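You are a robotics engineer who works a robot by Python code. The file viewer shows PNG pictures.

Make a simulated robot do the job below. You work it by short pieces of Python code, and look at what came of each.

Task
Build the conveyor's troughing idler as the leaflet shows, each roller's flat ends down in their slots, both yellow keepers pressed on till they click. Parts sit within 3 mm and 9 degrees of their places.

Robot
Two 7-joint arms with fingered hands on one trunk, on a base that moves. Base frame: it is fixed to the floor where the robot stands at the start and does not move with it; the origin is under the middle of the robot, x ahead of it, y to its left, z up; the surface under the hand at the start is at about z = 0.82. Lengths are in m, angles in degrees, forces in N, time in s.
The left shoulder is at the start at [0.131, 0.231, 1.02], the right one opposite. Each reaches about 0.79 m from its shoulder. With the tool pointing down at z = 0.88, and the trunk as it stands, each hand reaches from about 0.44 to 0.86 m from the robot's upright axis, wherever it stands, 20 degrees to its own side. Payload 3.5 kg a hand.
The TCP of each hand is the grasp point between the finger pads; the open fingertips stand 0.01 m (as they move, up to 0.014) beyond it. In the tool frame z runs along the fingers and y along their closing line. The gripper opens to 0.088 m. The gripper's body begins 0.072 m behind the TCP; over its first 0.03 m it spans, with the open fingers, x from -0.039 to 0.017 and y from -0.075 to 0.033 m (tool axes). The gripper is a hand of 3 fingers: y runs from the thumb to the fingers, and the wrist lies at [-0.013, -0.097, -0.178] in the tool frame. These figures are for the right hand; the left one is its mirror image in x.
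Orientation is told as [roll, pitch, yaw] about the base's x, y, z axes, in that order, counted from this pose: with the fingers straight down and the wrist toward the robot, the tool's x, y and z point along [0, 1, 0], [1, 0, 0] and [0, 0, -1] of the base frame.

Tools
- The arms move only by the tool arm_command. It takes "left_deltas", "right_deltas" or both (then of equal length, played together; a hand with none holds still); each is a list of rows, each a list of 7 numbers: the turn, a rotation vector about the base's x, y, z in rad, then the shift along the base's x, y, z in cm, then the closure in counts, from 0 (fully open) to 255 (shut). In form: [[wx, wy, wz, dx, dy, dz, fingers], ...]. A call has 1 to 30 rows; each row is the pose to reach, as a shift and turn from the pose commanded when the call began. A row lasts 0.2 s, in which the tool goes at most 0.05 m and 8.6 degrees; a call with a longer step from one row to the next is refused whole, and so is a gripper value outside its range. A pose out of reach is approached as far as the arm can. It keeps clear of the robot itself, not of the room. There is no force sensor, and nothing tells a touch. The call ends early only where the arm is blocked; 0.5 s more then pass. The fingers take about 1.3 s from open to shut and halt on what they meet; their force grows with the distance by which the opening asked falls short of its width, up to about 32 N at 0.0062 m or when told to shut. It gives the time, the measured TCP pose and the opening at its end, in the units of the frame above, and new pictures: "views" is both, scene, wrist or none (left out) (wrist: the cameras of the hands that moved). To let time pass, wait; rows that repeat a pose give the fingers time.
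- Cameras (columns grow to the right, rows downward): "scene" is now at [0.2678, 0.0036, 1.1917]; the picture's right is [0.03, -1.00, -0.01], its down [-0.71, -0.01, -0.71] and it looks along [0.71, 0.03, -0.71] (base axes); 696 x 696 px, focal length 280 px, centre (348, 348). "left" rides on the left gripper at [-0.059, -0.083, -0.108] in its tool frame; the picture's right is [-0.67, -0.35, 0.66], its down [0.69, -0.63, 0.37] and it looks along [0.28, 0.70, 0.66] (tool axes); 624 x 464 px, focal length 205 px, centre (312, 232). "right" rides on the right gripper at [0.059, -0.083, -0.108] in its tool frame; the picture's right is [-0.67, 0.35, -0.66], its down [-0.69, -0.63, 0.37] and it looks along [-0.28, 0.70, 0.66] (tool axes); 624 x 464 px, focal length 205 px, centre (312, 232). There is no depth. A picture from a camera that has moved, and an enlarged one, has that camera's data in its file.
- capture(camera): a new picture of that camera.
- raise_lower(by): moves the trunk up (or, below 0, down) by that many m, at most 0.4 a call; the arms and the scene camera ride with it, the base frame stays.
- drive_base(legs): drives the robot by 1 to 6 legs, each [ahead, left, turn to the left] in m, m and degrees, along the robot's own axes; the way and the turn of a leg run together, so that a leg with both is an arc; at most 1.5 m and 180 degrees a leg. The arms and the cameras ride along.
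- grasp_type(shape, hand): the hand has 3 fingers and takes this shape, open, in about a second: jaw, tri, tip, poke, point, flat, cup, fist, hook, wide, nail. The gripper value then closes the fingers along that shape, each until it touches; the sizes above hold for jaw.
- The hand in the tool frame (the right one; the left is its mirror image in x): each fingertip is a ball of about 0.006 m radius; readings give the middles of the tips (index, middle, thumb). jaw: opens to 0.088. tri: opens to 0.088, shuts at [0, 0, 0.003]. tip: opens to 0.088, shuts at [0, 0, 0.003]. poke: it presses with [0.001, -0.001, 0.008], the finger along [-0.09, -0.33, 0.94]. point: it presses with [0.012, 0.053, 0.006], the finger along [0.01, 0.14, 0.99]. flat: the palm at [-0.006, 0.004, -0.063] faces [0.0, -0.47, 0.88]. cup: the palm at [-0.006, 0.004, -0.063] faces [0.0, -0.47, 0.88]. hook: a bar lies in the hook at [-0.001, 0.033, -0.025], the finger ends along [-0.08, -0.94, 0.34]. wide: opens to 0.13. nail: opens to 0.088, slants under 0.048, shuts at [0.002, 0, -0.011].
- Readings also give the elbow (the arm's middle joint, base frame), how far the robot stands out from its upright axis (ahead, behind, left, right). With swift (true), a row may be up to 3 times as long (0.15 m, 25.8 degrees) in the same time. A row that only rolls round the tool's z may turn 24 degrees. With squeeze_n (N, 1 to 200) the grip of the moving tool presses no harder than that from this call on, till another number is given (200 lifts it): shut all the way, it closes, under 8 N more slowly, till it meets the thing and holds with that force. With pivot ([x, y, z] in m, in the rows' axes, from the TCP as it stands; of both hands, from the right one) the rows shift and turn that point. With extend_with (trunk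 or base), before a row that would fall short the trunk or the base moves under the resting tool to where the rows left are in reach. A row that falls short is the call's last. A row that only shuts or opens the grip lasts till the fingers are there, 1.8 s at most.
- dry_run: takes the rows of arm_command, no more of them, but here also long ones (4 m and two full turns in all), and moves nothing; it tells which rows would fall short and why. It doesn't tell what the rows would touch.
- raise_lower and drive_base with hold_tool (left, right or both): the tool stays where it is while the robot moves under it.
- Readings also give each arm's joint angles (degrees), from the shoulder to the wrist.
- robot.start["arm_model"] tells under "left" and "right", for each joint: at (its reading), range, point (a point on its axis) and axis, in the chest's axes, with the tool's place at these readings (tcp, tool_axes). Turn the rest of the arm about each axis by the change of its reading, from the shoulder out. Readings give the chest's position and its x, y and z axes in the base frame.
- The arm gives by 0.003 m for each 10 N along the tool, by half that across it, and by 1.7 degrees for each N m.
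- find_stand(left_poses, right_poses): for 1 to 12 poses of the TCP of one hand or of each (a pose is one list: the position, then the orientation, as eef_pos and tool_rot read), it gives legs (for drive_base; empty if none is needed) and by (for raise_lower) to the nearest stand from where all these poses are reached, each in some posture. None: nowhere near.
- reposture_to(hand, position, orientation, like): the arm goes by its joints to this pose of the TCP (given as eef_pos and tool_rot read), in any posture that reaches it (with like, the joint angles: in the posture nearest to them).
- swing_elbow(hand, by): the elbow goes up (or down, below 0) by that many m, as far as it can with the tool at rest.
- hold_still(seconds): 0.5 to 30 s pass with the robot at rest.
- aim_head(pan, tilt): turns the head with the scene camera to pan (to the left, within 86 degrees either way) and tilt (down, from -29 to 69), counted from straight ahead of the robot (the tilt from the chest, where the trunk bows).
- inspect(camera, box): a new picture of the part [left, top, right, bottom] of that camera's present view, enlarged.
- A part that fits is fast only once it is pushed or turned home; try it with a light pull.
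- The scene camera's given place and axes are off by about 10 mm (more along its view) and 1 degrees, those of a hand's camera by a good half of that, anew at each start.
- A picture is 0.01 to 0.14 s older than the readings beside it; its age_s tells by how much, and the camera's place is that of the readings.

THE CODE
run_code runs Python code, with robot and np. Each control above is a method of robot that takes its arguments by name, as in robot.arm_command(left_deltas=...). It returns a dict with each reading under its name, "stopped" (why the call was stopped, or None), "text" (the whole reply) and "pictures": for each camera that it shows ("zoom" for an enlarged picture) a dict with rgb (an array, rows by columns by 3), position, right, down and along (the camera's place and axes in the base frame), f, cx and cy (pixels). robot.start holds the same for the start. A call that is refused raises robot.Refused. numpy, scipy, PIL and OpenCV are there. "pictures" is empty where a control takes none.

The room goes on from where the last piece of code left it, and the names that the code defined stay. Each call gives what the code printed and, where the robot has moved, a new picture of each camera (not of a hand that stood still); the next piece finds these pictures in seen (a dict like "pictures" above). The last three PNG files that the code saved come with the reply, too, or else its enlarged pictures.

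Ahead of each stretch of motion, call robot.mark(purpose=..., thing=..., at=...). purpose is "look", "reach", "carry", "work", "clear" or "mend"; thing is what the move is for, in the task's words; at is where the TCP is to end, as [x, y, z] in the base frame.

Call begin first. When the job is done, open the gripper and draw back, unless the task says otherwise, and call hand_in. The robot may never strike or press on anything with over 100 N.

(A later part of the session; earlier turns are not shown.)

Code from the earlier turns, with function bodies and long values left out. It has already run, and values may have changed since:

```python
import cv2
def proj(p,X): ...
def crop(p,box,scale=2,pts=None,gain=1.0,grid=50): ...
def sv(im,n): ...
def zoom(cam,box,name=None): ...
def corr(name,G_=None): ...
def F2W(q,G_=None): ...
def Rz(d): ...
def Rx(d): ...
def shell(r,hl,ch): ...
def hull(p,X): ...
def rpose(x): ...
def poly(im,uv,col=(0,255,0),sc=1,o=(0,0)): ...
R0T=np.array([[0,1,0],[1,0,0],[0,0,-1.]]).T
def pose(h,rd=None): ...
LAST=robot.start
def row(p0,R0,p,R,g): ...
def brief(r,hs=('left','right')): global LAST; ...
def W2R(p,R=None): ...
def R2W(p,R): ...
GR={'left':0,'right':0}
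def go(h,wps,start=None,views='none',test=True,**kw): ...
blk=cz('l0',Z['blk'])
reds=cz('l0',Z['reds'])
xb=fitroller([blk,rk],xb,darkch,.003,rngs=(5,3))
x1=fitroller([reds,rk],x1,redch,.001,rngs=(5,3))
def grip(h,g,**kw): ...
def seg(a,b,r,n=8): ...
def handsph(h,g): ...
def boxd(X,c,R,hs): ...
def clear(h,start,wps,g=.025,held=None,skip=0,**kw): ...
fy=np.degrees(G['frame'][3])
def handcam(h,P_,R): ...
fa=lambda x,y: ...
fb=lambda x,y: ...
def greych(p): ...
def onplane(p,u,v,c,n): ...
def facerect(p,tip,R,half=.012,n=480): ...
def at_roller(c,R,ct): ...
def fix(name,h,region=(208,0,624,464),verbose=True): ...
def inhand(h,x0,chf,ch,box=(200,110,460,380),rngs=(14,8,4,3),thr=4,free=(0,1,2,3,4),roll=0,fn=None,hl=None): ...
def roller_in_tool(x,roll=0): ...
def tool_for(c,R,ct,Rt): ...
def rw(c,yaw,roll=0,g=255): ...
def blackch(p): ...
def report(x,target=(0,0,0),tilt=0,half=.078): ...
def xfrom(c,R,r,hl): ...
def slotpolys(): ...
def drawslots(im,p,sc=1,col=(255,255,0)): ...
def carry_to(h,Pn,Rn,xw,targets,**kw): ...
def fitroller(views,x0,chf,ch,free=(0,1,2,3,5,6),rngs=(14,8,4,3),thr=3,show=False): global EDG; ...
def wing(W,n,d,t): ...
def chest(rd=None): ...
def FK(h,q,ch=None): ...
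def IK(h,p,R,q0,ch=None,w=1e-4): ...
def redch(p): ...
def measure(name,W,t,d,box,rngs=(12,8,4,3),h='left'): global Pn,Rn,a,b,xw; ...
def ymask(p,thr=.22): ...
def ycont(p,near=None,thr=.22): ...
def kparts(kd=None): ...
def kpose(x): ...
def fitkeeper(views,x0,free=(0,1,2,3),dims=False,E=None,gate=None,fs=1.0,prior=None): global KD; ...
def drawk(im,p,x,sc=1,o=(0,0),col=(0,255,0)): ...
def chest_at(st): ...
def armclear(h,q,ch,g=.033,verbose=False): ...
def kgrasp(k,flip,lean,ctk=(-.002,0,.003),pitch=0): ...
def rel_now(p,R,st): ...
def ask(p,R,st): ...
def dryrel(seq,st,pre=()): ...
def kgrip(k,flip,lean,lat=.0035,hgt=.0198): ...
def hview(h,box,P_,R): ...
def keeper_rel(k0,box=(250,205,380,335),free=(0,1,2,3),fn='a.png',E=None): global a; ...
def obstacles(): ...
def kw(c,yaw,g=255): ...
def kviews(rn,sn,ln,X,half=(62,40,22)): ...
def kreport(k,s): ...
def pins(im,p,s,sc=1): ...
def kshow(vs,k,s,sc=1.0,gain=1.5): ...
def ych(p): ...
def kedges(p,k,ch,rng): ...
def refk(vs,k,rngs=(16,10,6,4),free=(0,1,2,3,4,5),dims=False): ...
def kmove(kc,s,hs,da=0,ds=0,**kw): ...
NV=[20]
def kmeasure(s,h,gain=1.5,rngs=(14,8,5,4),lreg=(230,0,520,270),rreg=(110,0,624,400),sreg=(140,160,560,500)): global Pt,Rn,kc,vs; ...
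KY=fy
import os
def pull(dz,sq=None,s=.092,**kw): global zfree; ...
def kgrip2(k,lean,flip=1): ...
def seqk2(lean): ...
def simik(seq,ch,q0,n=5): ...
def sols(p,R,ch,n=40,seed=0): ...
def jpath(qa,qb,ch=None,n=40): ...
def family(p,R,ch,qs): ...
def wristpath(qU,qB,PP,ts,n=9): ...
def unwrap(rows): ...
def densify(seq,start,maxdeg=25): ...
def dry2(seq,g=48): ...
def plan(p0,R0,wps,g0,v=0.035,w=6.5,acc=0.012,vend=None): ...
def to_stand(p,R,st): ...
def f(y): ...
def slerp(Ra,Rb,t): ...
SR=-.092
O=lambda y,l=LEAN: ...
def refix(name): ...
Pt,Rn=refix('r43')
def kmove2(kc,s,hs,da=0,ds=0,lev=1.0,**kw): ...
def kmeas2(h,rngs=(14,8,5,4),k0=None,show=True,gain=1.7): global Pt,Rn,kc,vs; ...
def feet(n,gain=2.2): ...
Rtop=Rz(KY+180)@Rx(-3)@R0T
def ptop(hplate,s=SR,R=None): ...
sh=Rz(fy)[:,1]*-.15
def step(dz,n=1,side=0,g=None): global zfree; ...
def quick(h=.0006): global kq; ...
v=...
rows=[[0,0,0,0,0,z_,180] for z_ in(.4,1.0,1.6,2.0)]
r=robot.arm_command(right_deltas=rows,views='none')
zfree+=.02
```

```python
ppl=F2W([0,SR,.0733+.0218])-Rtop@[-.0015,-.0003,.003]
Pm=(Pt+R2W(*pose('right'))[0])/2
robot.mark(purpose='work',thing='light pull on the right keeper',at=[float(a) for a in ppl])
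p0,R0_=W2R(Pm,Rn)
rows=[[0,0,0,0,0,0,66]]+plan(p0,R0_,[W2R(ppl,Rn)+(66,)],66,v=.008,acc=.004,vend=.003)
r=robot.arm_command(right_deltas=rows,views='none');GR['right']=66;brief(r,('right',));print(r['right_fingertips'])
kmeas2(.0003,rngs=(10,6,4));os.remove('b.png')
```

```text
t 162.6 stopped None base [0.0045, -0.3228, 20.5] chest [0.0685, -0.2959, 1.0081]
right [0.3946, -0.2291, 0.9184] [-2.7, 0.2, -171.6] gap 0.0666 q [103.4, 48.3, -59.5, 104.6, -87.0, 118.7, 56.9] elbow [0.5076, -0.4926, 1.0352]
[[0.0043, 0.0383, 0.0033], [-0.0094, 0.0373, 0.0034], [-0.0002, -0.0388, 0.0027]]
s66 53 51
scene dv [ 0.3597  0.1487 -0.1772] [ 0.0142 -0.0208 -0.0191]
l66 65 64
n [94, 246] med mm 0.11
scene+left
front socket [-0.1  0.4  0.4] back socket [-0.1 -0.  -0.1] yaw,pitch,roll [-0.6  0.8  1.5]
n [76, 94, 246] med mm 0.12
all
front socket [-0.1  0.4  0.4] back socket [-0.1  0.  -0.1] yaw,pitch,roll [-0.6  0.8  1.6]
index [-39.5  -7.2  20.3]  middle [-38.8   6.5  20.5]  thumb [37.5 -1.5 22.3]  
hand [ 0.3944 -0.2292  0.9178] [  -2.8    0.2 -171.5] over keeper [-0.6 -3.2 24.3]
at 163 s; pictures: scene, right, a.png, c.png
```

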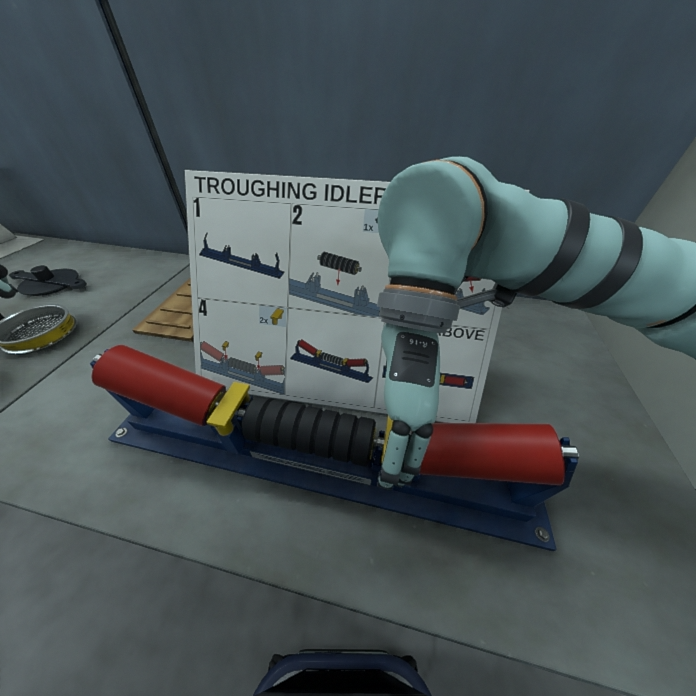

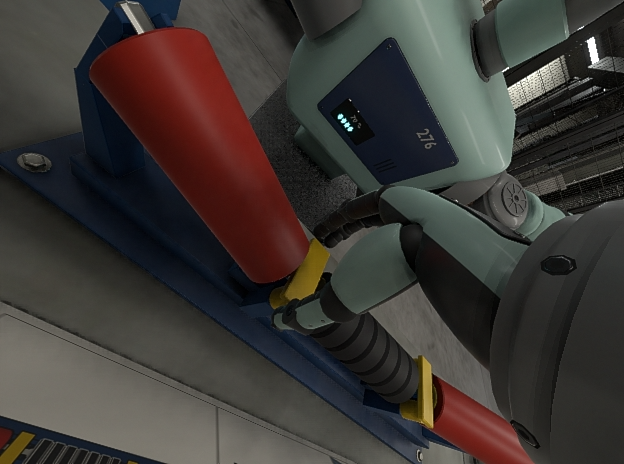

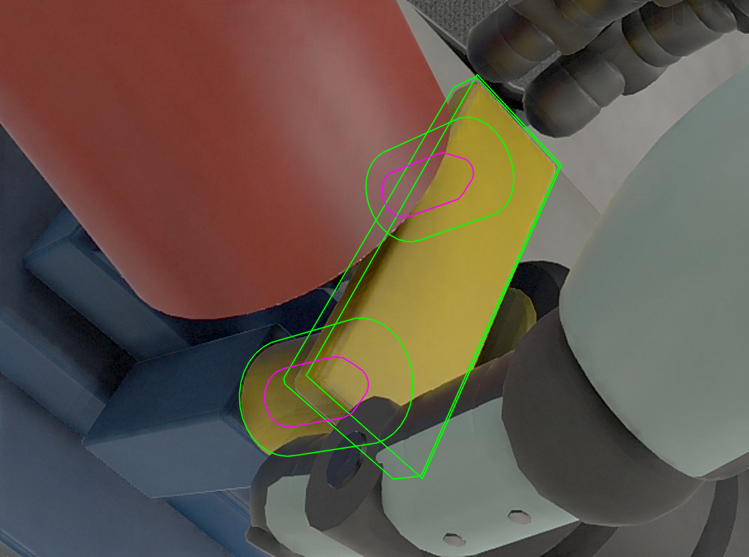

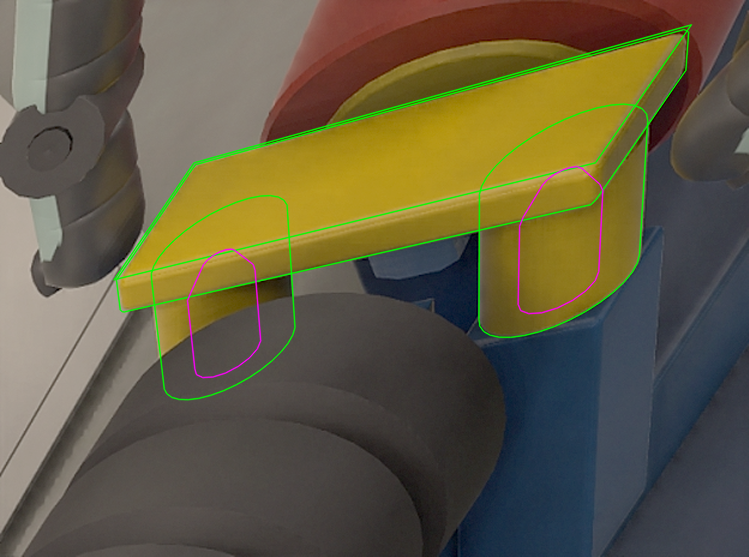

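```python
r=grip('right',255,squeeze_n=1)
if r['right_finger_gap']<.0585:
    z_a=r['right_eef_pos'][2]
    r=robot.arm_command(right_deltas=[[0,0,0,0,0,z_,255] for z_ in(.08,.17,.25)],views='none');brief(r,('right',));print(r['right_fingertips'],'rise',r['right_eef_pos'][2]-z_a)
kmeas2(.001,rngs=(18,10,6,4));os.remove('b.png')
```

```text
t 163.7 stopped None base [0.0045, -0.3228, 20.5] chest [0.0683, -0.296, 1.0081]
right [0.3944, -0.2293, 0.9184] [-2.7, 0.2, -171.6] gap 0.0565 q [103.4, 48.3, -59.5, 104.6, -87.0, 118.8, 56.9] elbow [0.5076, -0.4926, 1.0352]
[[0.0051, 0.0313, 0.0034], [-0.01, 0.0318, 0.0022], [-0.0003, -0.035, 0.003]]
t 164.6 stopped None base [0.0045, -0.3228, 20.5] chest [0.0684, -0.296, 1.0081]
right [0.3962, -0.2287, 0.9213] [-2.7, 0.3, -171.6] gap 0.0565 q [103.8, 48.1, -59.5, 104.3, -86.9, 119.0, 56.8] elbow [0.5076, -0.4927, 1.0397]
[[0.0047, 0.0323, 0.0024], [-0.0093, 0.0319, 0.0025], [-0.0003, -0.035, 0.003]] rise 0.0029000000000000137
s67 53 52
scene dv [ 0.3338  0.0874 -0.1863] [ 0.0127 -0.0099 -0.0159]
l67 65 64
n [88, 212] med mm 0.11
scene+left
front socket [-0.2  0.2  0.3] back socket [-0.2  0.  -0. ] yaw,pitch,roll [-0.2  0.5  1.3]
n [66, 87, 214] med mm 0.14
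all
front socket [-0.2  0.1  0.2] back socket [-0.2  0.1  0. ] yaw,pitch,roll [0.  0.3 1.3]
index [-32.6  -6.6  23.5]  middle [-32.2   7.4  23.7]  thumb [34.7 -1.3 23.6]  
hand [ 0.3952 -0.2286  0.9197] [  -2.8    0.2 -171.5] over keeper [ 0.2 -2.4 26.2]
at 165 s; pictures: scene, right, a.png, c.png
```

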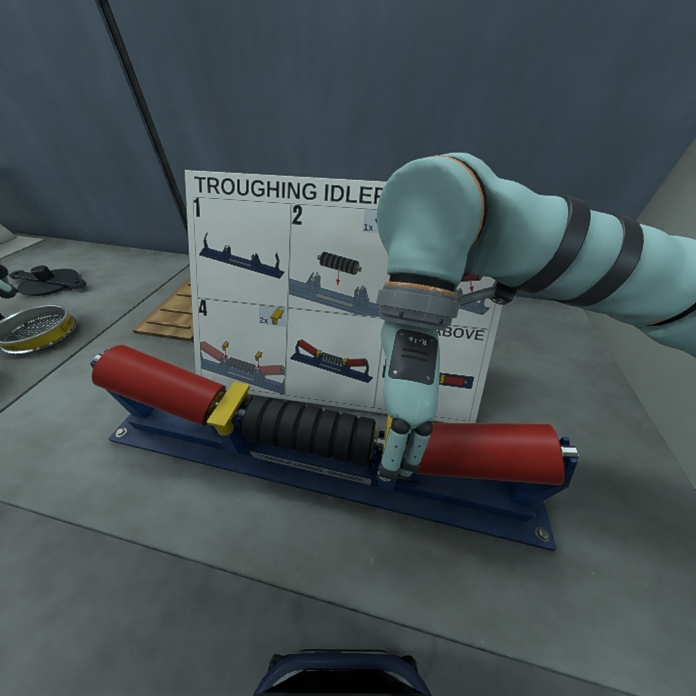

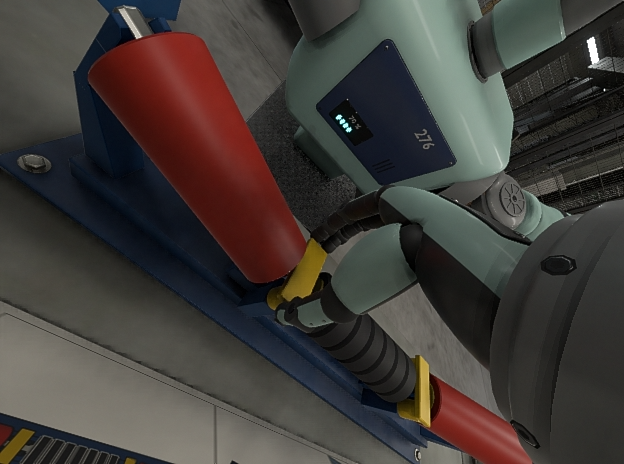

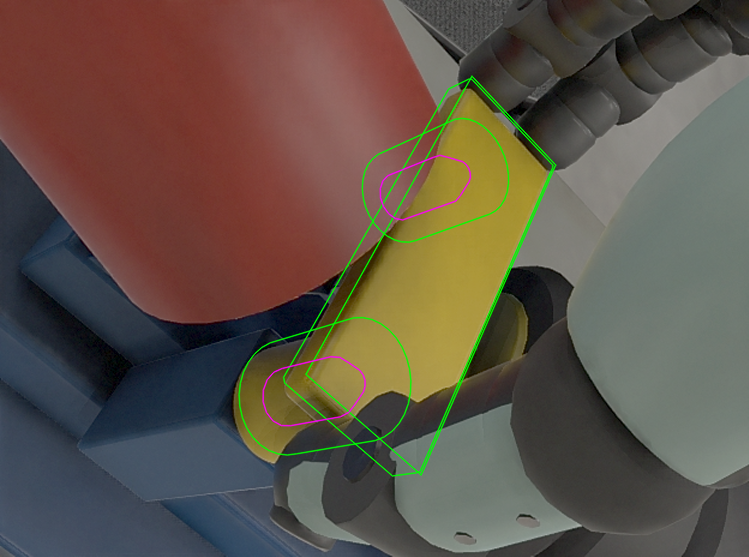

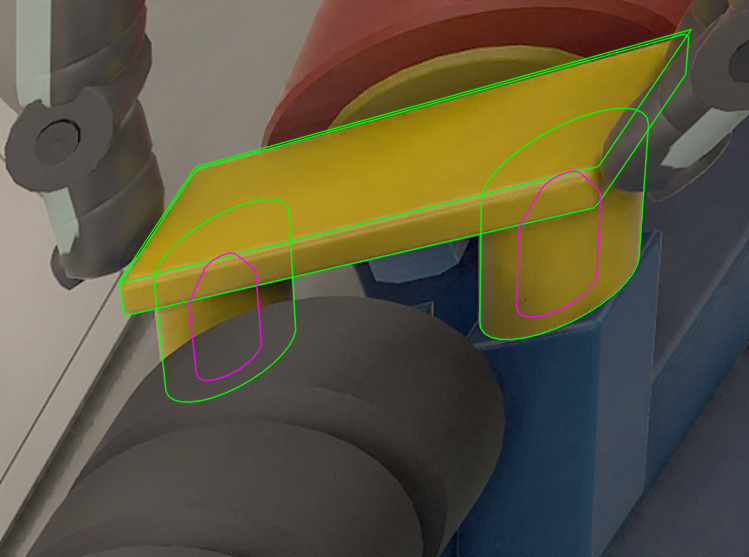

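```python
k=np.r_[F2W([0,.092,.0733]),KY,0,0];v1=kviews(None,'s67','l67',k[:3]+[0,0,.012],(66,34,36));kk=refk(v1,k,(10,6,4));kreport(kk,.092)
kk=refk(v1,k,(10,6,4),free=(0,1,2,3));kreport(kk,.092);kshow(v1,kk,.092,1.2,1.7)
PL,RL_=R2W(*pose('left'))
for lean in(0,-8,-16):
    R=Rz(KY)@Rx(lean)@R0T;p=F2W([0,.092,.0733+.0218])-R@[.0015,-.0003,.003]
    p0,R0_=pose('left');t=robot.dry_run(left_deltas=[row(p0,R0_,*W2R(a_,R),66) for a_ in(p+[0,.02,.09],p+[0,0,.03],p)])['text'];print(lean,t.split('\n')[0])
    q,e=IK('left',p,R,LAST['left_joint angles']);print(q.round(),e.round(4),FK('left',q)[2][3].round(2))
for lean in(-3,-15):
    R=Rz(KY+180)@Rx(lean)@R0T;p=F2W([0,.092,.0733+.0218])-R@[-.0015,-.0003,.003]
    print(lean,dry2([W2R(Pt+[0,0,.04],Rn),W2R(p+[0,0,.04],R),W2R(p,R)]));[print('  ',o) for o in family(p,R,chest(),LAST['right_joint angles'])]
```

```text
n [345, 196] med mm 0.1
front socket [-0.1  0.4  0.1] back socket [-0.1 -0.1 -0.3] yaw,pitch,roll [-0.7  0.6  0.1]
n [339, 196] med mm 0.12
front socket [-0.1  0.4  0. ] back socket [-0.1 -0.2  0. ] yaw,pitch,roll [-0.9  0.   0. ]
0 every row is in reach
[ 103.   75.  -58.  142.  106. -104.  114.] 0.0001 [0.16 0.22 1.07]
-8 every row is in reach
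[ 95.  79. -51. 143. 103. -94. 108.] 0.0 [0.13 0.23 1.06]
-16 every row is in reach
[ 87.  84. -45. 142. 101. -83. 103.] 0.0 [0.1  0.24 1.05]
-3 every row is in reach
   ([109, 9, -50, 60, -118, 136, 43], [0.061, 0.064, 0.32], [0.44, -0.3, 1.01])
   ([119, 15, -70, 60, -88, 119, 47], [0.061, 0.064, 0.32], [0.45, -0.31, 1.06])
   ([129, 17, -90, 60, -63, 108, 43], [0.061, 0.064, 0.32], [0.43, -0.31, 1.11])
-15 every row is in reach
   ([96, 5, -30, 72, -142, 145, 37], [0.053, 0.05, 0.32], [0.44, -0.31, 0.94])
   ([105, 16, -50, 72, -105, 119, 51], [0.053, 0.057, 0.32], [0.46, -0.34, 1.0])
   ([116, 23, -70, 73, -78, 102, 51], [0.053, 0.064, 0.32], [0.47, -0.35, 1.06])
   ([128, 25, -90, 73, -54, 91, 45], [0.053, 0.064, 0.32], [0.45, -0.35, 1.12])
at 165 s; pictures: scene, a.png, b.png
```

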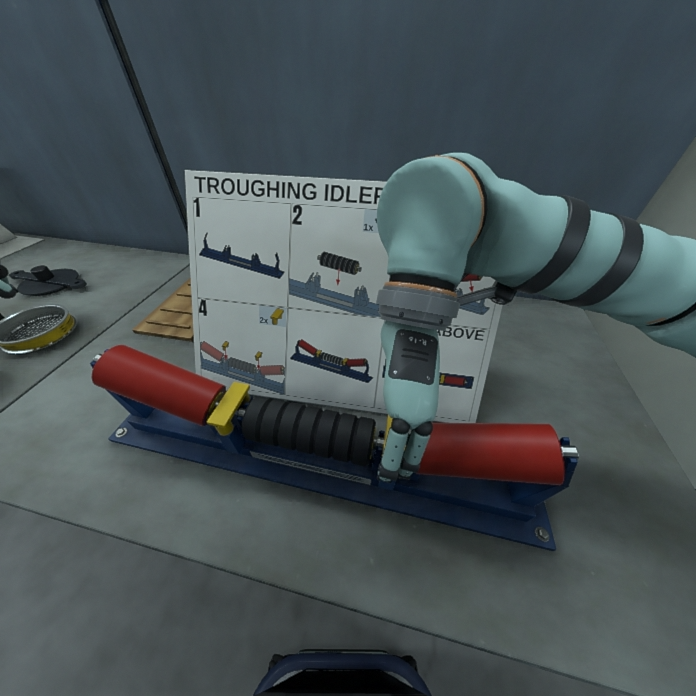

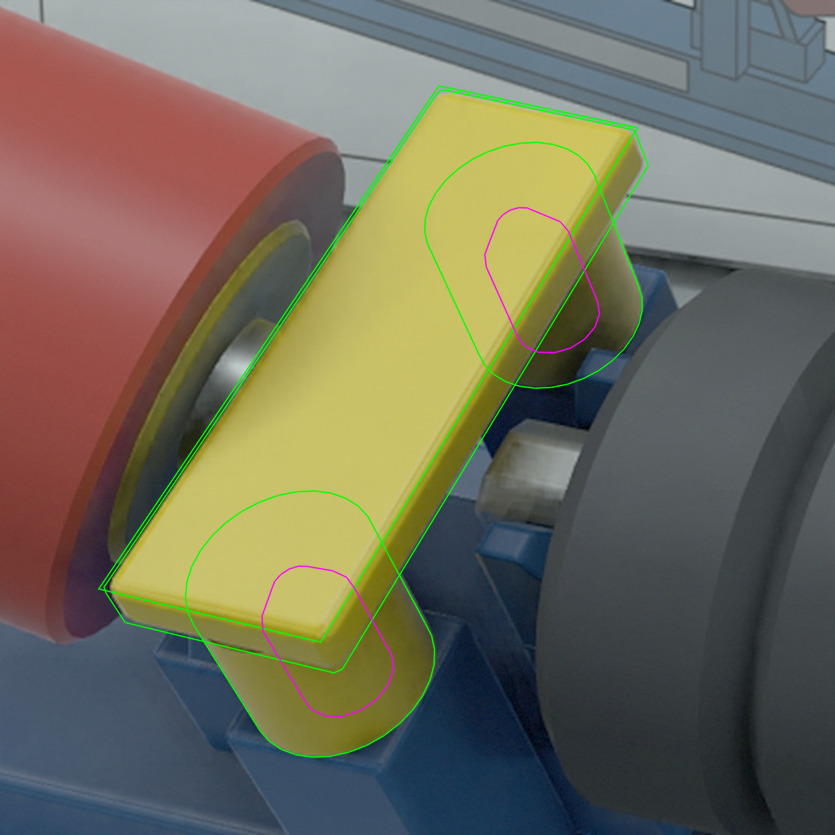

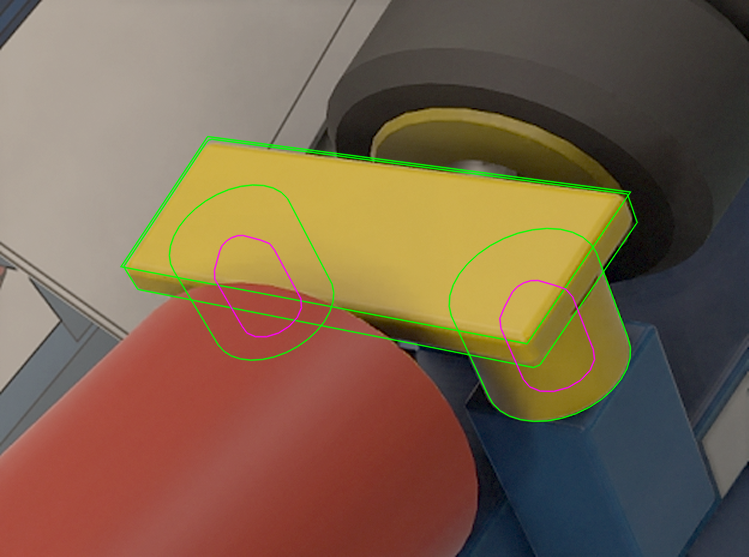

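```python
pE=np.array([.41,-.40,1.07]);RE=Rz(165)@Rx(-22)@R0T
wps=[(Pt+[0,-.002,.04],Rn,50),(Pt+[.003,-.06,.105],slerp(Rn,RE,.35),20),(pE,RE,0)]
clear('right',(Pt,Rn),wps,g=.04)
for o in simik([(Pt,Rn)]+[w[:2] for w in wps],chest(),LAST['right_joint angles']): print(o)
p0,R0_=W2R(Pt,Rn);rows=[[0,0,0,0,0,0,62]]+plan(p0,R0_,[W2R(p,R)+(g,) for p,R,g in wps],62,v=.035,acc=.012)
t=robot.dry_run(right_deltas=rows)['text'];print(len(rows),t)
Rk1=Rz(KY)@Rx(-2)@R0T;pk1=F2W([0,.092,.0733+.0212])-Rk1@[.0015,-.0003,.003]
wl=[(np.array([.335,.03,1.025]),slerp(RL_,Rk1,.6),30),(pk1+[-.001,.003,.035],Rk1,48),(pk1,Rk1,52)]
PL2=PL;clear('left',(PL,RL_),wl,g=.04);print(GR)
if 'every row' in t:
    robot.mark(purpose='clear',thing='right yellow keeper',at=[float(a) for a in pE])
    r=robot.arm_command(right_deltas=rows,views='none',squeeze_n=12);GR['right']=0;brief(r,('right',))
```

```text
21 {'innerR': (np.float64(0.017), 0, 0), 'black': (np.float64(0.022), 0, 17), 'wingR': (np.float64(0.017), 0, 8)}
([108, 49, -58, 101, -85, 123, 55], [0.076, 0.08, 0.321, -0.0])
([107, 63, -47, 108, -77, 122, 61], [0.102, 0.102, 0.323, -0.0])
([92, 95, -30, 115, -61, 117, 55], [0.142, 0.154, 0.336, -0.0])
11 every row is in reach
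right fingertips at the last pose, as now bent (base frame): [[0.377, -0.395, 1.066], [0.381, -0.383, 1.072], [0.444, -0.409, 1.068]]
21 {'leaf': (np.float64(0.056), 20, 17), 'innerL': (np.float64(0.009), 20, 0), 'black': (np.float64(0.02), 20, 8), 'wingL': (np.float64(0.017), 19, 17)}
{'left': 0.0, 'right': 255}
t 167.7 stopped None base [0.0045, -0.3228, 20.5] chest [0.0681, -0.2974, 1.0093]
right [0.4086, -0.4001, 1.0721] [-22.0, -0.4, 164.6] gap 0.0853 q [91.1, 94.6, -27.6, 115.0, -60.6, 116.5, 56.9] elbow [0.405, -0.7109, 1.0913]
at 168 s; pictures: scene, right
```

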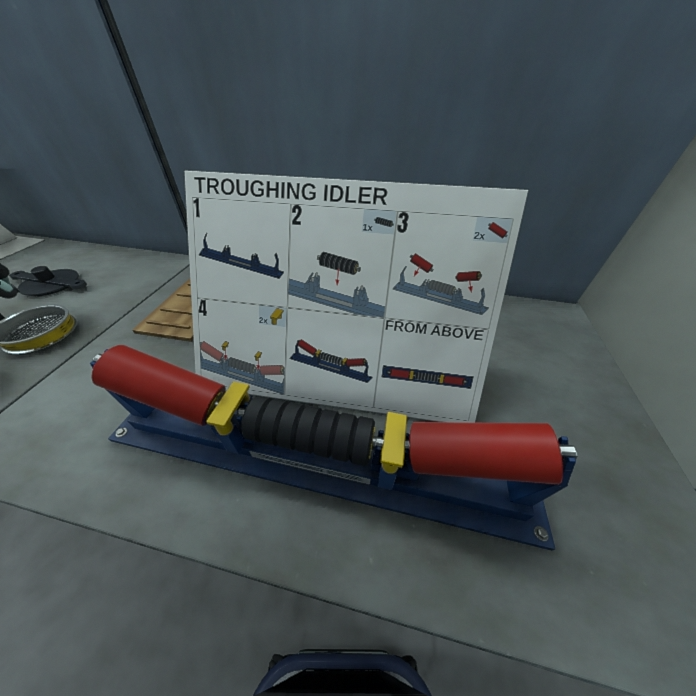

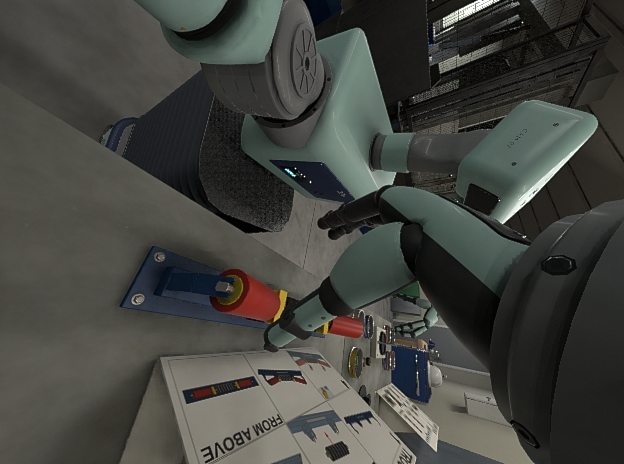

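```python
fix('s70','scene',(140,160,620,560));PL,RL_=fix('l70','left',(200,0,560,270))
k=np.r_[F2W([0,SR,.0733]),KY,0,0];v2=kviews(None,'s70','l70',k[:3]+[0,0,.01],(66,36,42));kk=refk(v2,k,(10,6,4));kreport(kk,SR);kreport(refk(v2,k,(10,6,4),free=(0,1,2,3)),SR)
robot.mark(purpose='reach',thing='left yellow keeper, for a light pull',at=[float(a) for a in pk1])
r=go('left',wl,start=(PL,RL_),v=.028,w=6,acc=.009,vend=.003)
def kmeasL(n,h=.0003,rngs=(12,7,4)):
    global PL,RL_,kl,vl
    PL,RL_=fix('l'+n,'left',(0,0,624,464));fix('s'+n,'scene',(140,160,620,560))
    k=np.r_[F2W([0,.092,.0733+h]),KY,0,0];vl=kviews(None,'s'+n,'l'+n,k[:3]+[0,0,.012],(66,36,72));kl=refk(vl,k,rngs);kreport(kl,.092)
    c,R=kpose(kl)
    for n_,t in zip(('index','middle','thumb'),LAST['left_fingertips']): print(n_,np.round(R.T@(PL+RL_@t-c)*1e3,1),end='  ')
    print();kshow(vl,kl,.092,1.2,1.7)
if r: kmeasL('71')
```

```text
s70 69 67
scene dv [ 0.3526  0.1872 -0.2581] [ 0.0125 -0.0139 -0.0093]
l70 65 64
fix l70 64 rms 0.16 dv [-0.2  1.3  0.1] [0.2839 0.1148 1.0499] [-0.14 -0.04 -9.44]
n [363, 244] med mm 0.12
front socket [-0.2 -0.1  0.4] back socket [-0.2 -0.1  0. ] yaw,pitch,roll [0.  0.5 0.5]
n [353, 246] med mm 0.13
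front socket [-0.  -0.4  0.1] back socket [-0.  -0.3  0.1] yaw,pitch,roll [0.1 0.  0. ]
rows 14
t 171.4 stopped None base [0.0045, -0.3228, 20.5] chest [0.0685, -0.2973, 1.0081]
left [0.3719, -0.0474, 0.9175] [-1.9, 0.0, 8.1] gap 0.0692 q [94.1, 72.6, -47.5, 142.7, 108.4, -109.7, 114.9] elbow [0.1636, 0.218, 1.0444]
l71 39 38
fix l71 38 rms 0.3 dv [-0.1  1.  -0.2] [ 0.3709 -0.0464  0.9167] [-1.91 -0.05  8.21]
s71 67 67
scene dv [ 0.2551  0.1932 -0.1297] [ 0.0177 -0.014  -0.0145]
n [278, 164] med mm 0.1
front socket [-0.2  0.2  0.2] back socket [-0.2 -0.  -0.7] yaw,pitch,roll [-0.3  1.3 -0.5]
index [41.7 -7.5 21.9]  middle [43.1  5.9 21. ]  thumb [-41.9  -2.5  20.6]
at 171 s; pictures: scene, left, a.png, b.png
```

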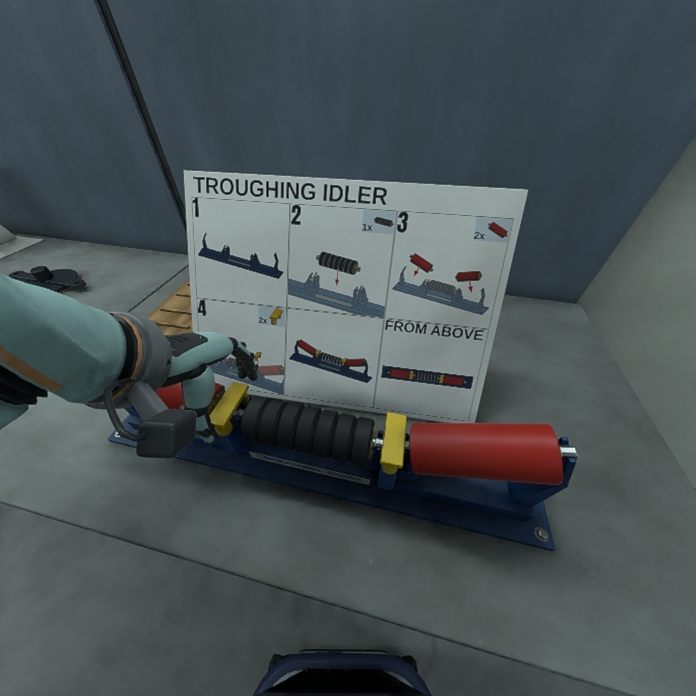

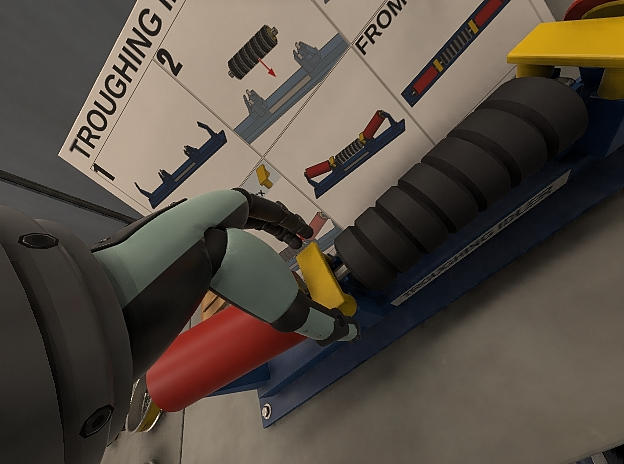

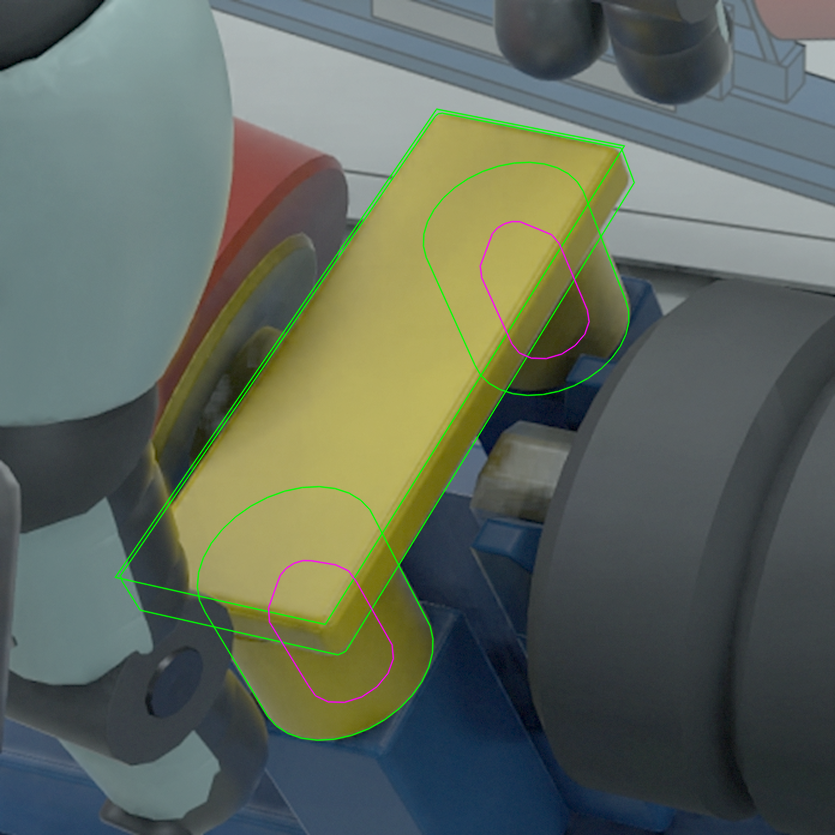

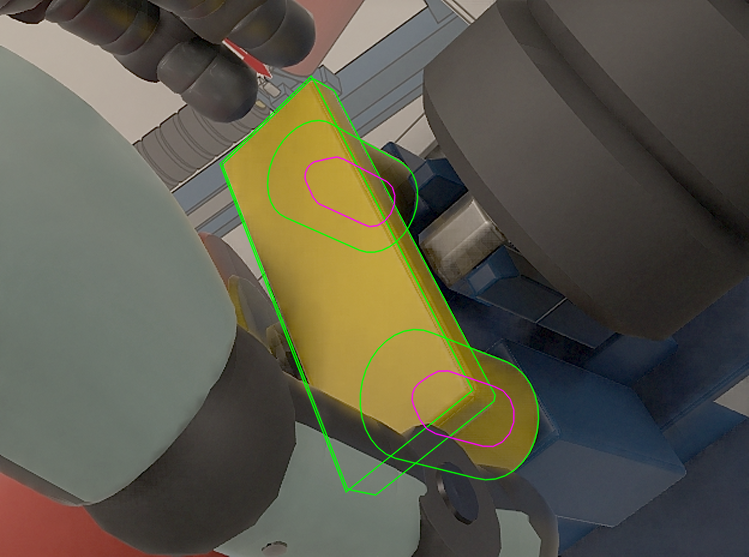

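```python
robot.mark(purpose='work',thing='light pull on the left keeper',at=[float(a) for a in PL+[0,0,.0025]])
r=grip('left',255,squeeze_n=1);z_a=PL[2]
if r['left_finger_gap']<.0585:
    r=robot.arm_command(left_deltas=[[0,0,0,0,0,z_,255] for z_ in(.08,.17,.26)],views='none');brief(r,('left',));print(r['left_fingertips'])
kmeasL('72',.001,(20,12,7,4));print('hand rose',(PL[2]-z_a)*1e3)
```

```text
t 172.7 stopped None base [0.0045, -0.3228, 20.5] chest [0.0684, -0.2973, 1.0081]
left [0.3716, -0.0476, 0.9175] [-1.9, 0.0, 8.1] gap 0.0522 q [94.1, 72.5, -47.5, 142.7, 108.4, -109.7, 114.9] elbow [0.1636, 0.218, 1.0444]
[[-0.0048, 0.0319, 0.0031], [0.0086, 0.0321, 0.0031], [0.0003, -0.0353, 0.0021]]
t 173.8 stopped None base [0.0045, -0.3228, 20.5] chest [0.0688, -0.2971, 1.008]
left [0.3713, -0.0471, 0.9185] [-1.9, 0.0, 8.1] gap 0.0522 q [94.7, 72.6, -47.6, 142.7, 108.9, -109.9, 115.2] elbow [0.1622, 0.2193, 1.0482]
[[-0.0048, 0.0319, 0.0031], [0.0086, 0.0321, 0.0031], [0.0008, -0.0338, 0.0022]]
l72 40 40
fix l72 40 rms 0.28 dv [ 0.3  0.3 -0.1] [ 0.3704 -0.047   0.9184] [-1.93 -0.01  8.22]
s72 67 67
scene dv [ 0.3097  0.2304 -0.1385] [ 0.0215 -0.0122 -0.0135]
n [262, 159] med mm 0.12
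front socket [-0.1  0.3  0.2] back socket [-0.1 -0.2 -0.2] yaw,pitch,roll [-0.8  0.6 -0.2]
index [32.8 -7.7 22.5]  middle [32.9  5.7 22.1]  thumb [-32.9  -2.9  22.5]  
hand rose 1.6890385238201855
at 174 s; pictures: scene, left, a.png, b.png
```

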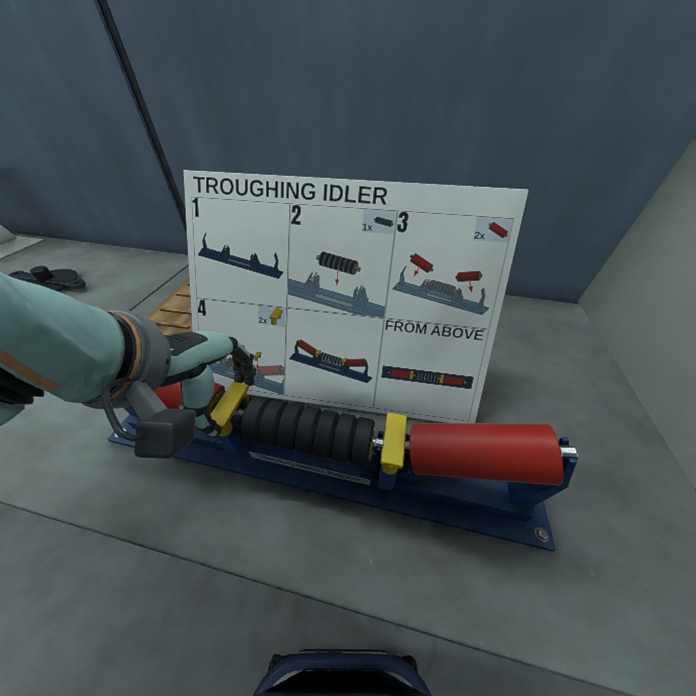

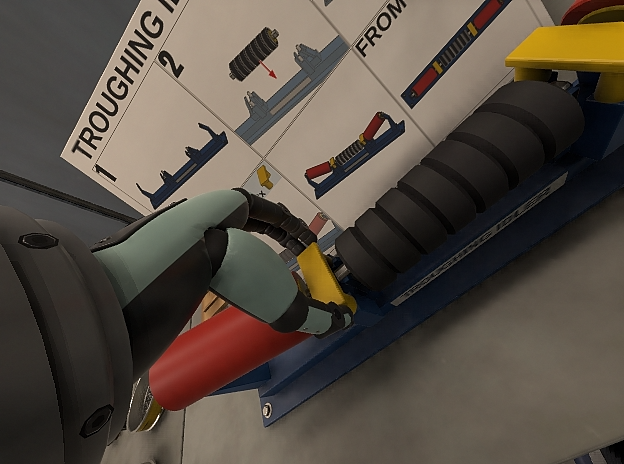

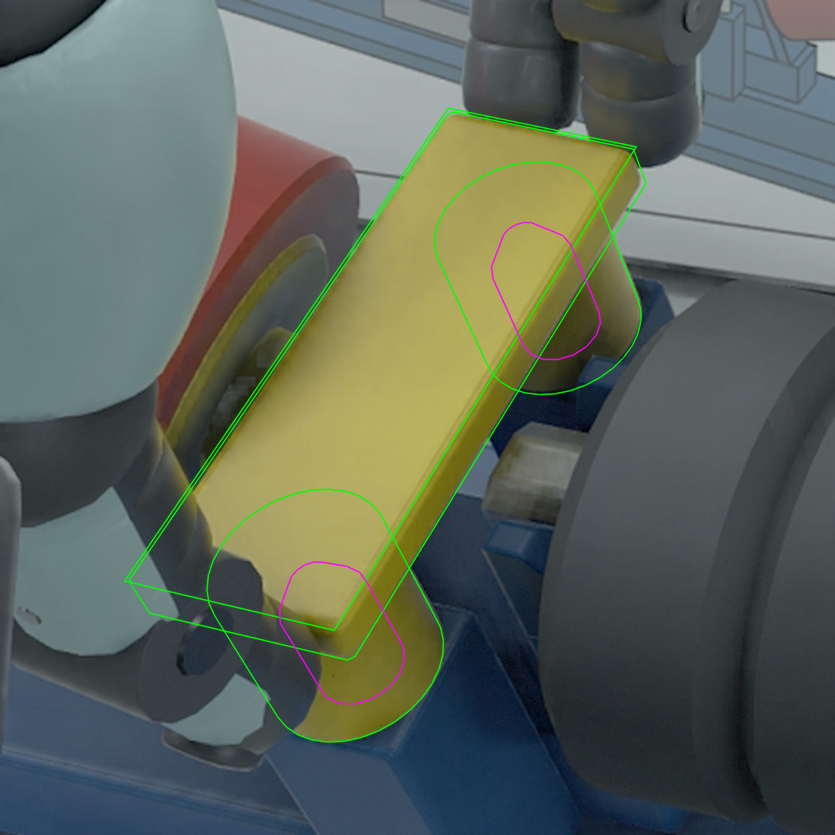

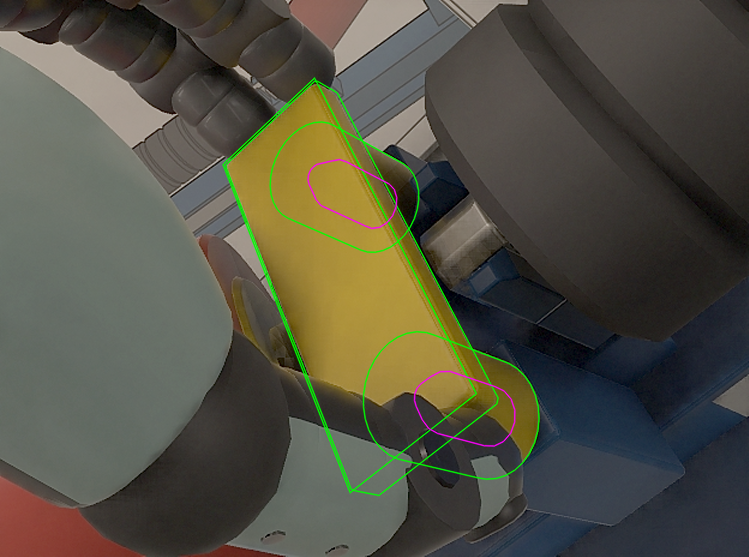

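```python
pE=np.array([.285,.115,1.05]);RE=Rz(-9.5)@R0T
wl2=[(PL+[-.002,.004,.04],RL_,45),(np.array([.335,.03,1.03]),slerp(RL_,RE,.45),15),(pE,RE,0)]
clear('left',(PL,RL_),wl2,g=.04)
p0,R0_=W2R(PL,RL_);rows=[[0,0,0,0,0,0,55]]+plan(p0,R0_,[W2R(p,R)+(g,) for p,R,g in wl2],55,v=.033,acc=.011)
t=robot.dry_run(left_deltas=rows)['text'];print(len(rows),t)
if 'every row' in t:
    robot.mark(purpose='clear',thing='left yellow keeper',at=[float(a) for a in pE])
    r=robot.arm_command(left_deltas=rows,views='none');GR['left']=0;brief(r)
fix('s73','scene',(60,160,620,560));PL,RL_=fix('l73','left',(200,0,560,320))
for s_ in(.092,SR):
    k=np.r_[F2W([0,s_,.0733]),KY,0,0];v2=kviews(None,'s73','l73',k[:3]+[0,0,.01],(66,36,42));kreport(refk(v2,k,(10,6,4),free=(0,1,2,3)),s_)
print(blk,reds)
```

```text
22 {'innerL': (np.float64(0.015), 0, 0), 'black': (np.float64(0.021), 0, 8), 'wingL': (np.float64(0.018), 0, 17)}
11 every row is in reach
left fingertips at the last pose, as now bent (base frame): [[0.316, 0.104, 1.048], [0.318, 0.118, 1.048], [0.252, 0.12, 1.049]]
t 177.3 stopped None base [0.0045, -0.3228, 20.5] chest [0.0674, -0.2974, 1.008]
left [0.286, 0.1137, 1.0527] [-0.3, 0.0, -9.5] gap 0.087 q [80.0, 125.9, -30.3, 122.1, 151.2, -78.3, 25.6] elbow [-0.084, 0.1808, 1.146]
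right [0.4084, -0.4001, 1.072] [-21.8, -0.4, 164.5] gap 0.0853 q [91.4, 94.5, -27.5, 115.0, -60.7, 116.7, 57.1] elbow [0.4063, -0.7112, 1.088]
s73 69 69
scene dv [ 0.2936  0.1837 -0.0709] [ 0.0127 -0.0185 -0.0166]
l73 65 63
fix l73 63 rms 0.17 dv [-0.8 -0.1  0.8] [0.2846 0.1161 1.0519] [-0.09 -0.16 -9.39]
n [316, 169] med mm 0.12
front socket [-0.2  0.4  0.1] back socket [-0.2 -0.3  0.1] yaw,pitch,roll [-0.9  0.   0. ]
n [352, 245] med mm 0.12
front socket [-0.  -0.4  0. ] back socket [-0.  -0.3  0. ] yaw,pitch,roll [0.1 0.  0. ]
{'position': array([0.4221, 0.1624, 1.2231]), 'right': array([-0.3465, -0.6705, -0.6561]), 'down': array([-0.626 ,  0.6861, -0.3706]), 'along': array([ 0.6987,  0.2823, -0.6574]), 'f': 952.9, 'cx': -119.5, 'cy': -83.5, 'age_s': 0.031, 'rgb': array([[[122,  32,  21],
        [118,  29,  19],
        [117,  29,  20],
        ...,
        [161, 144, 122],
        [160, 143, 122],
        [160, 142, 121]],

       [[120,  30,  20],
        [117,  29,  18],
        [118,  29,  20],
        ...,
        [159, 142, 122],
        [160, 143, 122],
        [158, 140, 119]],

       [[120,  31,  21],
        [118,  29,  20],
        [119,  31,  22],
        ...,
        [158, 141, 121],
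        [159, 142, 122],
        [157, 139, 120]],

       ...,

       [[105,  96,  83],
        [105,  95,  82],
        [106,  96,  83],
        ...,
        [ 96,  85,  74],
        [ 97,  87,  75],
        [ 95,  86,  74]],

       [[104,  95,  82],
        [104,  95,  81],
        [106,  97,  83],
        ...,
        [ 95,  86,  74],
        [ 96,  87,  75],
        [ 97,  88,  75]],

       [[104,  96,  82],
        [104,  95,  81],
        [105,  96,  82],
        ...,
        [ 96,  88,  76],
        [ 97,  87,  75],
        [ 96,  87,  74]]], shape=(464, 624, 3), dtype=uint8)} {'position': array([0.4221, 0.1624, 1.2231]), 'right': array([-0.3465, -0.6705, -0.6561]), 'down': array([-0.626 ,  0.6861, -0.3706]), 'along': array([ 0.6987,  0.2823, -0.6574]), 'f': 952.9, 'cx': 66.1, 'cy': 125.3, 'age_s': 0.031, 'rgb': array([[[ 63,  60,  60],
        [ 63,  61,  61],
        [ 63,  60,  60],
        ...,
        [112, 103,  89],
        [111, 102,  88],
        [109, 100,  85]],

       [[ 62,  59,  59],
        [ 64,  62,  62],
        [ 64,  63,  61],
        ...,
        [111, 103,  89],
        [109, 101,  87],
        [110, 102,  87]],

       [[ 64,  61,  60],
        [ 65,  63,  62],
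        [ 65,  63,  62],
        ...,
        [109, 101,  88],
        [110, 102,  89],
        [110, 102,  88]],

       ...,

       [[ 33,  30,  27],
        [ 33,  30,  27],
        [ 32,  29,  26],
        ...,
        [ 48,  33,  18],
        [ 46,  30,  14],
        [ 54,  38,  22]],

       [[ 32,  31,  27],
        [ 32,  30,  27],
        [ 33,  31,  27],
        ...,
        [ 49,  33,  17],
        [ 57,  42,  26],
        [ 41,  26,  10]],

       [[ 30,  31,  26],
        [ 31,  31,  26],
        [ 32,  31,  26],
        ...,
        [ 45,  31,  13],
        [ 43,  28,  11],
        [ 46,  31,  15]]], shape=(464, 624, 3), dtype=uint8)}
at 177 s; pictures: scene, left, 1503_zoom.png, 1504_zoom.png, 1505_zoom.png
```

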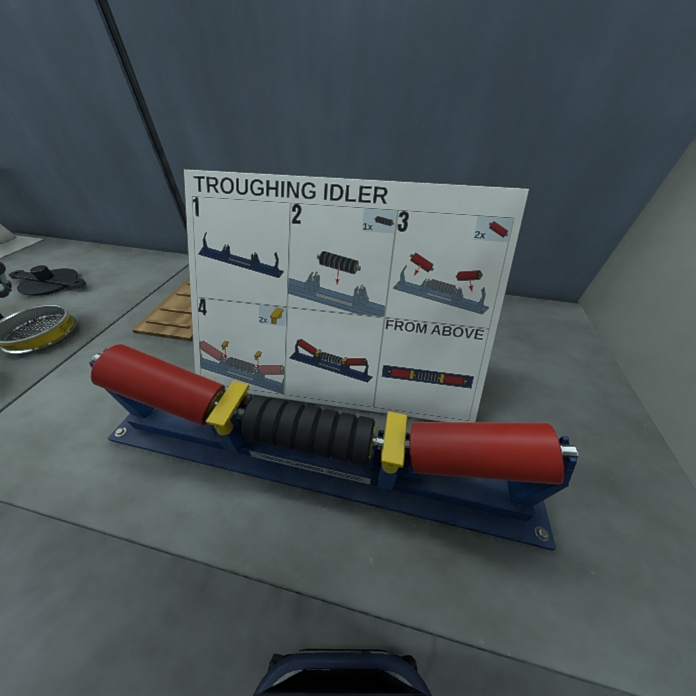

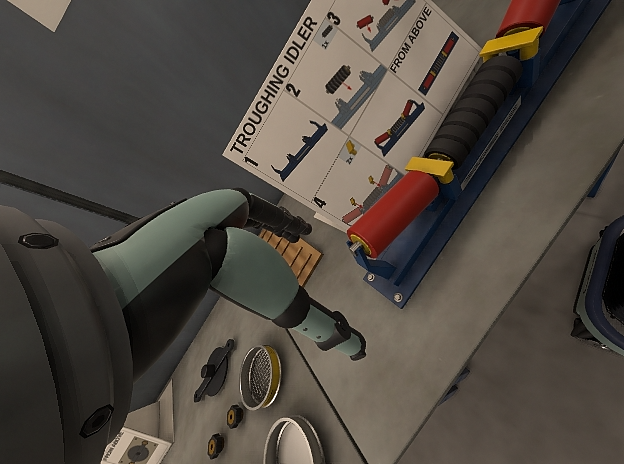

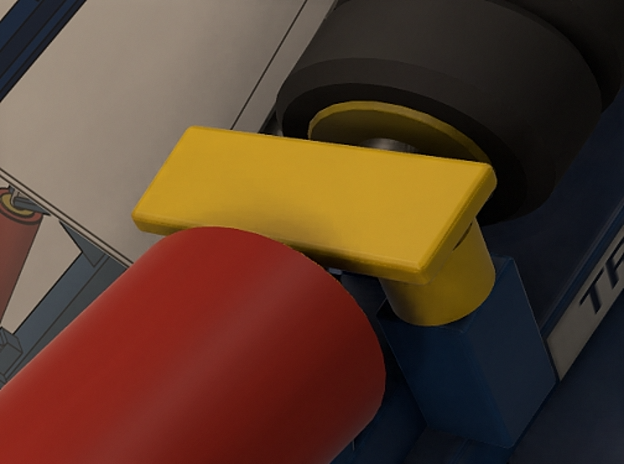

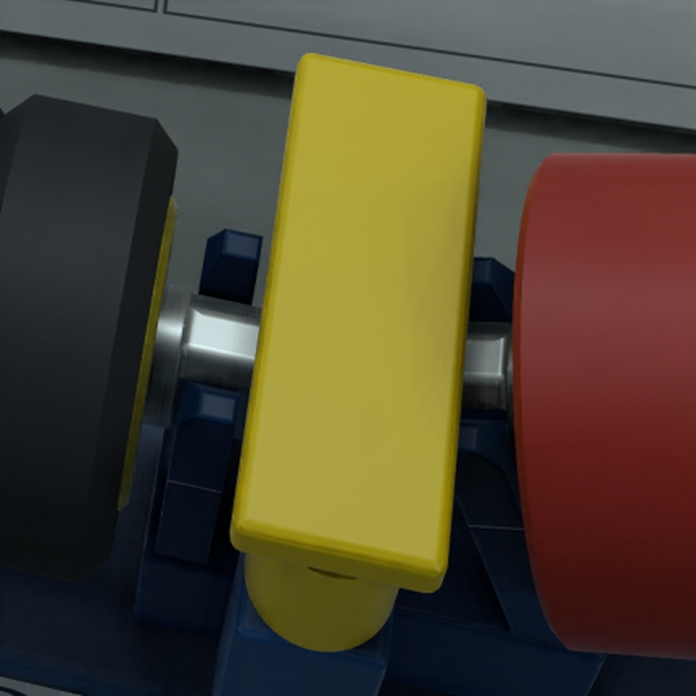

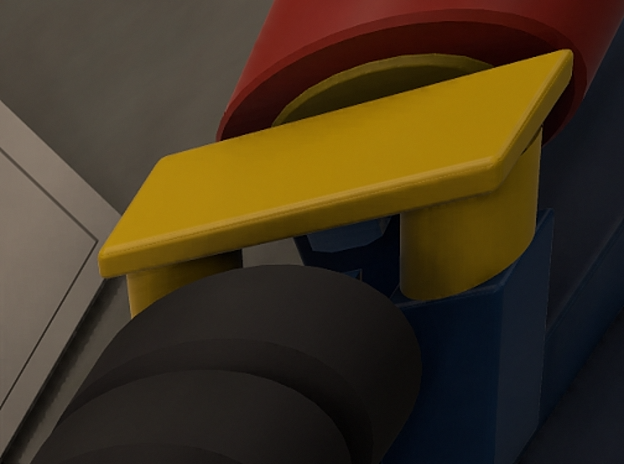

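```python
print(xb,x1)
ps=corr('s73');plf=corr('l73')
im=crop(ps,[220,960,1860,1680],.8,gain=1.6,grid=0)
for nm,cen,tilt,xx,chf in(('black',[0,0,.0762],0,xb,blackch),('left',[0,.1708,.1043],20,x1,redch),('right',[0,-.1708,.1043],-20,x1,redch)):
    x0=np.r_[F2W(cen),fy,tilt,xx[5],xx[6]];c,R=rpose(x0)
    poly(im,hull(ps,c+shell(xx[5],xx[6],.002)@R.T),(0,255,0),.8,(220,960))
    try:
        x=fitroller([ps,plf] if nm!='right' else [ps],x0,chf,.002,free=(0,1,2,3,4) if nm!='right' else (0,1,2),rngs=(6,4,3));print(nm,end=' ');report(x,cen,tilt)
    except Exception as e: print(nm,e)
sv(im,'a.png')
out=[]
for cam,nm,s_,hf in(('left','l73',.238,26),('scene','s73',-.238,30)):
    u=proj(corr(nm),F2W([0,s_,.128]))/3;hy=hf*464/624 if cam=='left' else hf
    z=zoom(cam,[u[0]-hf,u[1]-hy,u[0]+hf,u[1]+hy]);out.append(cv2.resize(np.clip(z['rgb']*1.8,0,255).astype(np.uint8),(int(464*z['rgb'].shape[1]/z['rgb'].shape[0]),464)))
z=zoom('right',[200,270,256,312]);out.append(np.clip(z['rgb']*1.8,0,255).astype(np.uint8))
sv(np.hstack(out),'b.png')
z=zoom('scene',[190,200,510,520]);sv(cv2.resize(np.clip(z['rgb']*1.5,0,255).astype(np.uint8),(1044,1044),interpolation=cv2.INTER_CUBIC),'c.png')
```

```text
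[ 0.5305  0.2373  0.8554 10.3995  0.      0.025   0.0701] [ 0.624   0.2545  0.8563 10.4928  0.      0.0246  0.0598]
[ 0.3821 -0.1357  0.8948  8.3266  0.4543  0.025   0.0701] n [192, 236] med 0.37
black centre [-0.1 -0.5 -1.4] left end [-0.2 77.5 -0.8] right end [  0.  -78.5  -2. ]
[ 0.3565  0.033   0.9258  7.8781 19.5438  0.0246  0.0598] n [283, 202] med 0.54
left centre [-1.3 -0.1  1.7] left end [-0.9 77.9  1.1] right end [ -1.8 -78.1   2.3]
[  0.4041  -0.3026   0.9287   8.2387 -20.       0.0246   0.0598] n [400] med 0.49
right centre [-2.1  0.3  4.9] left end [-2.1 78.3  4.9] right end [ -2.1 -77.7   4.9]
at 177 s; pictures: a.png, b.png, c.png
```

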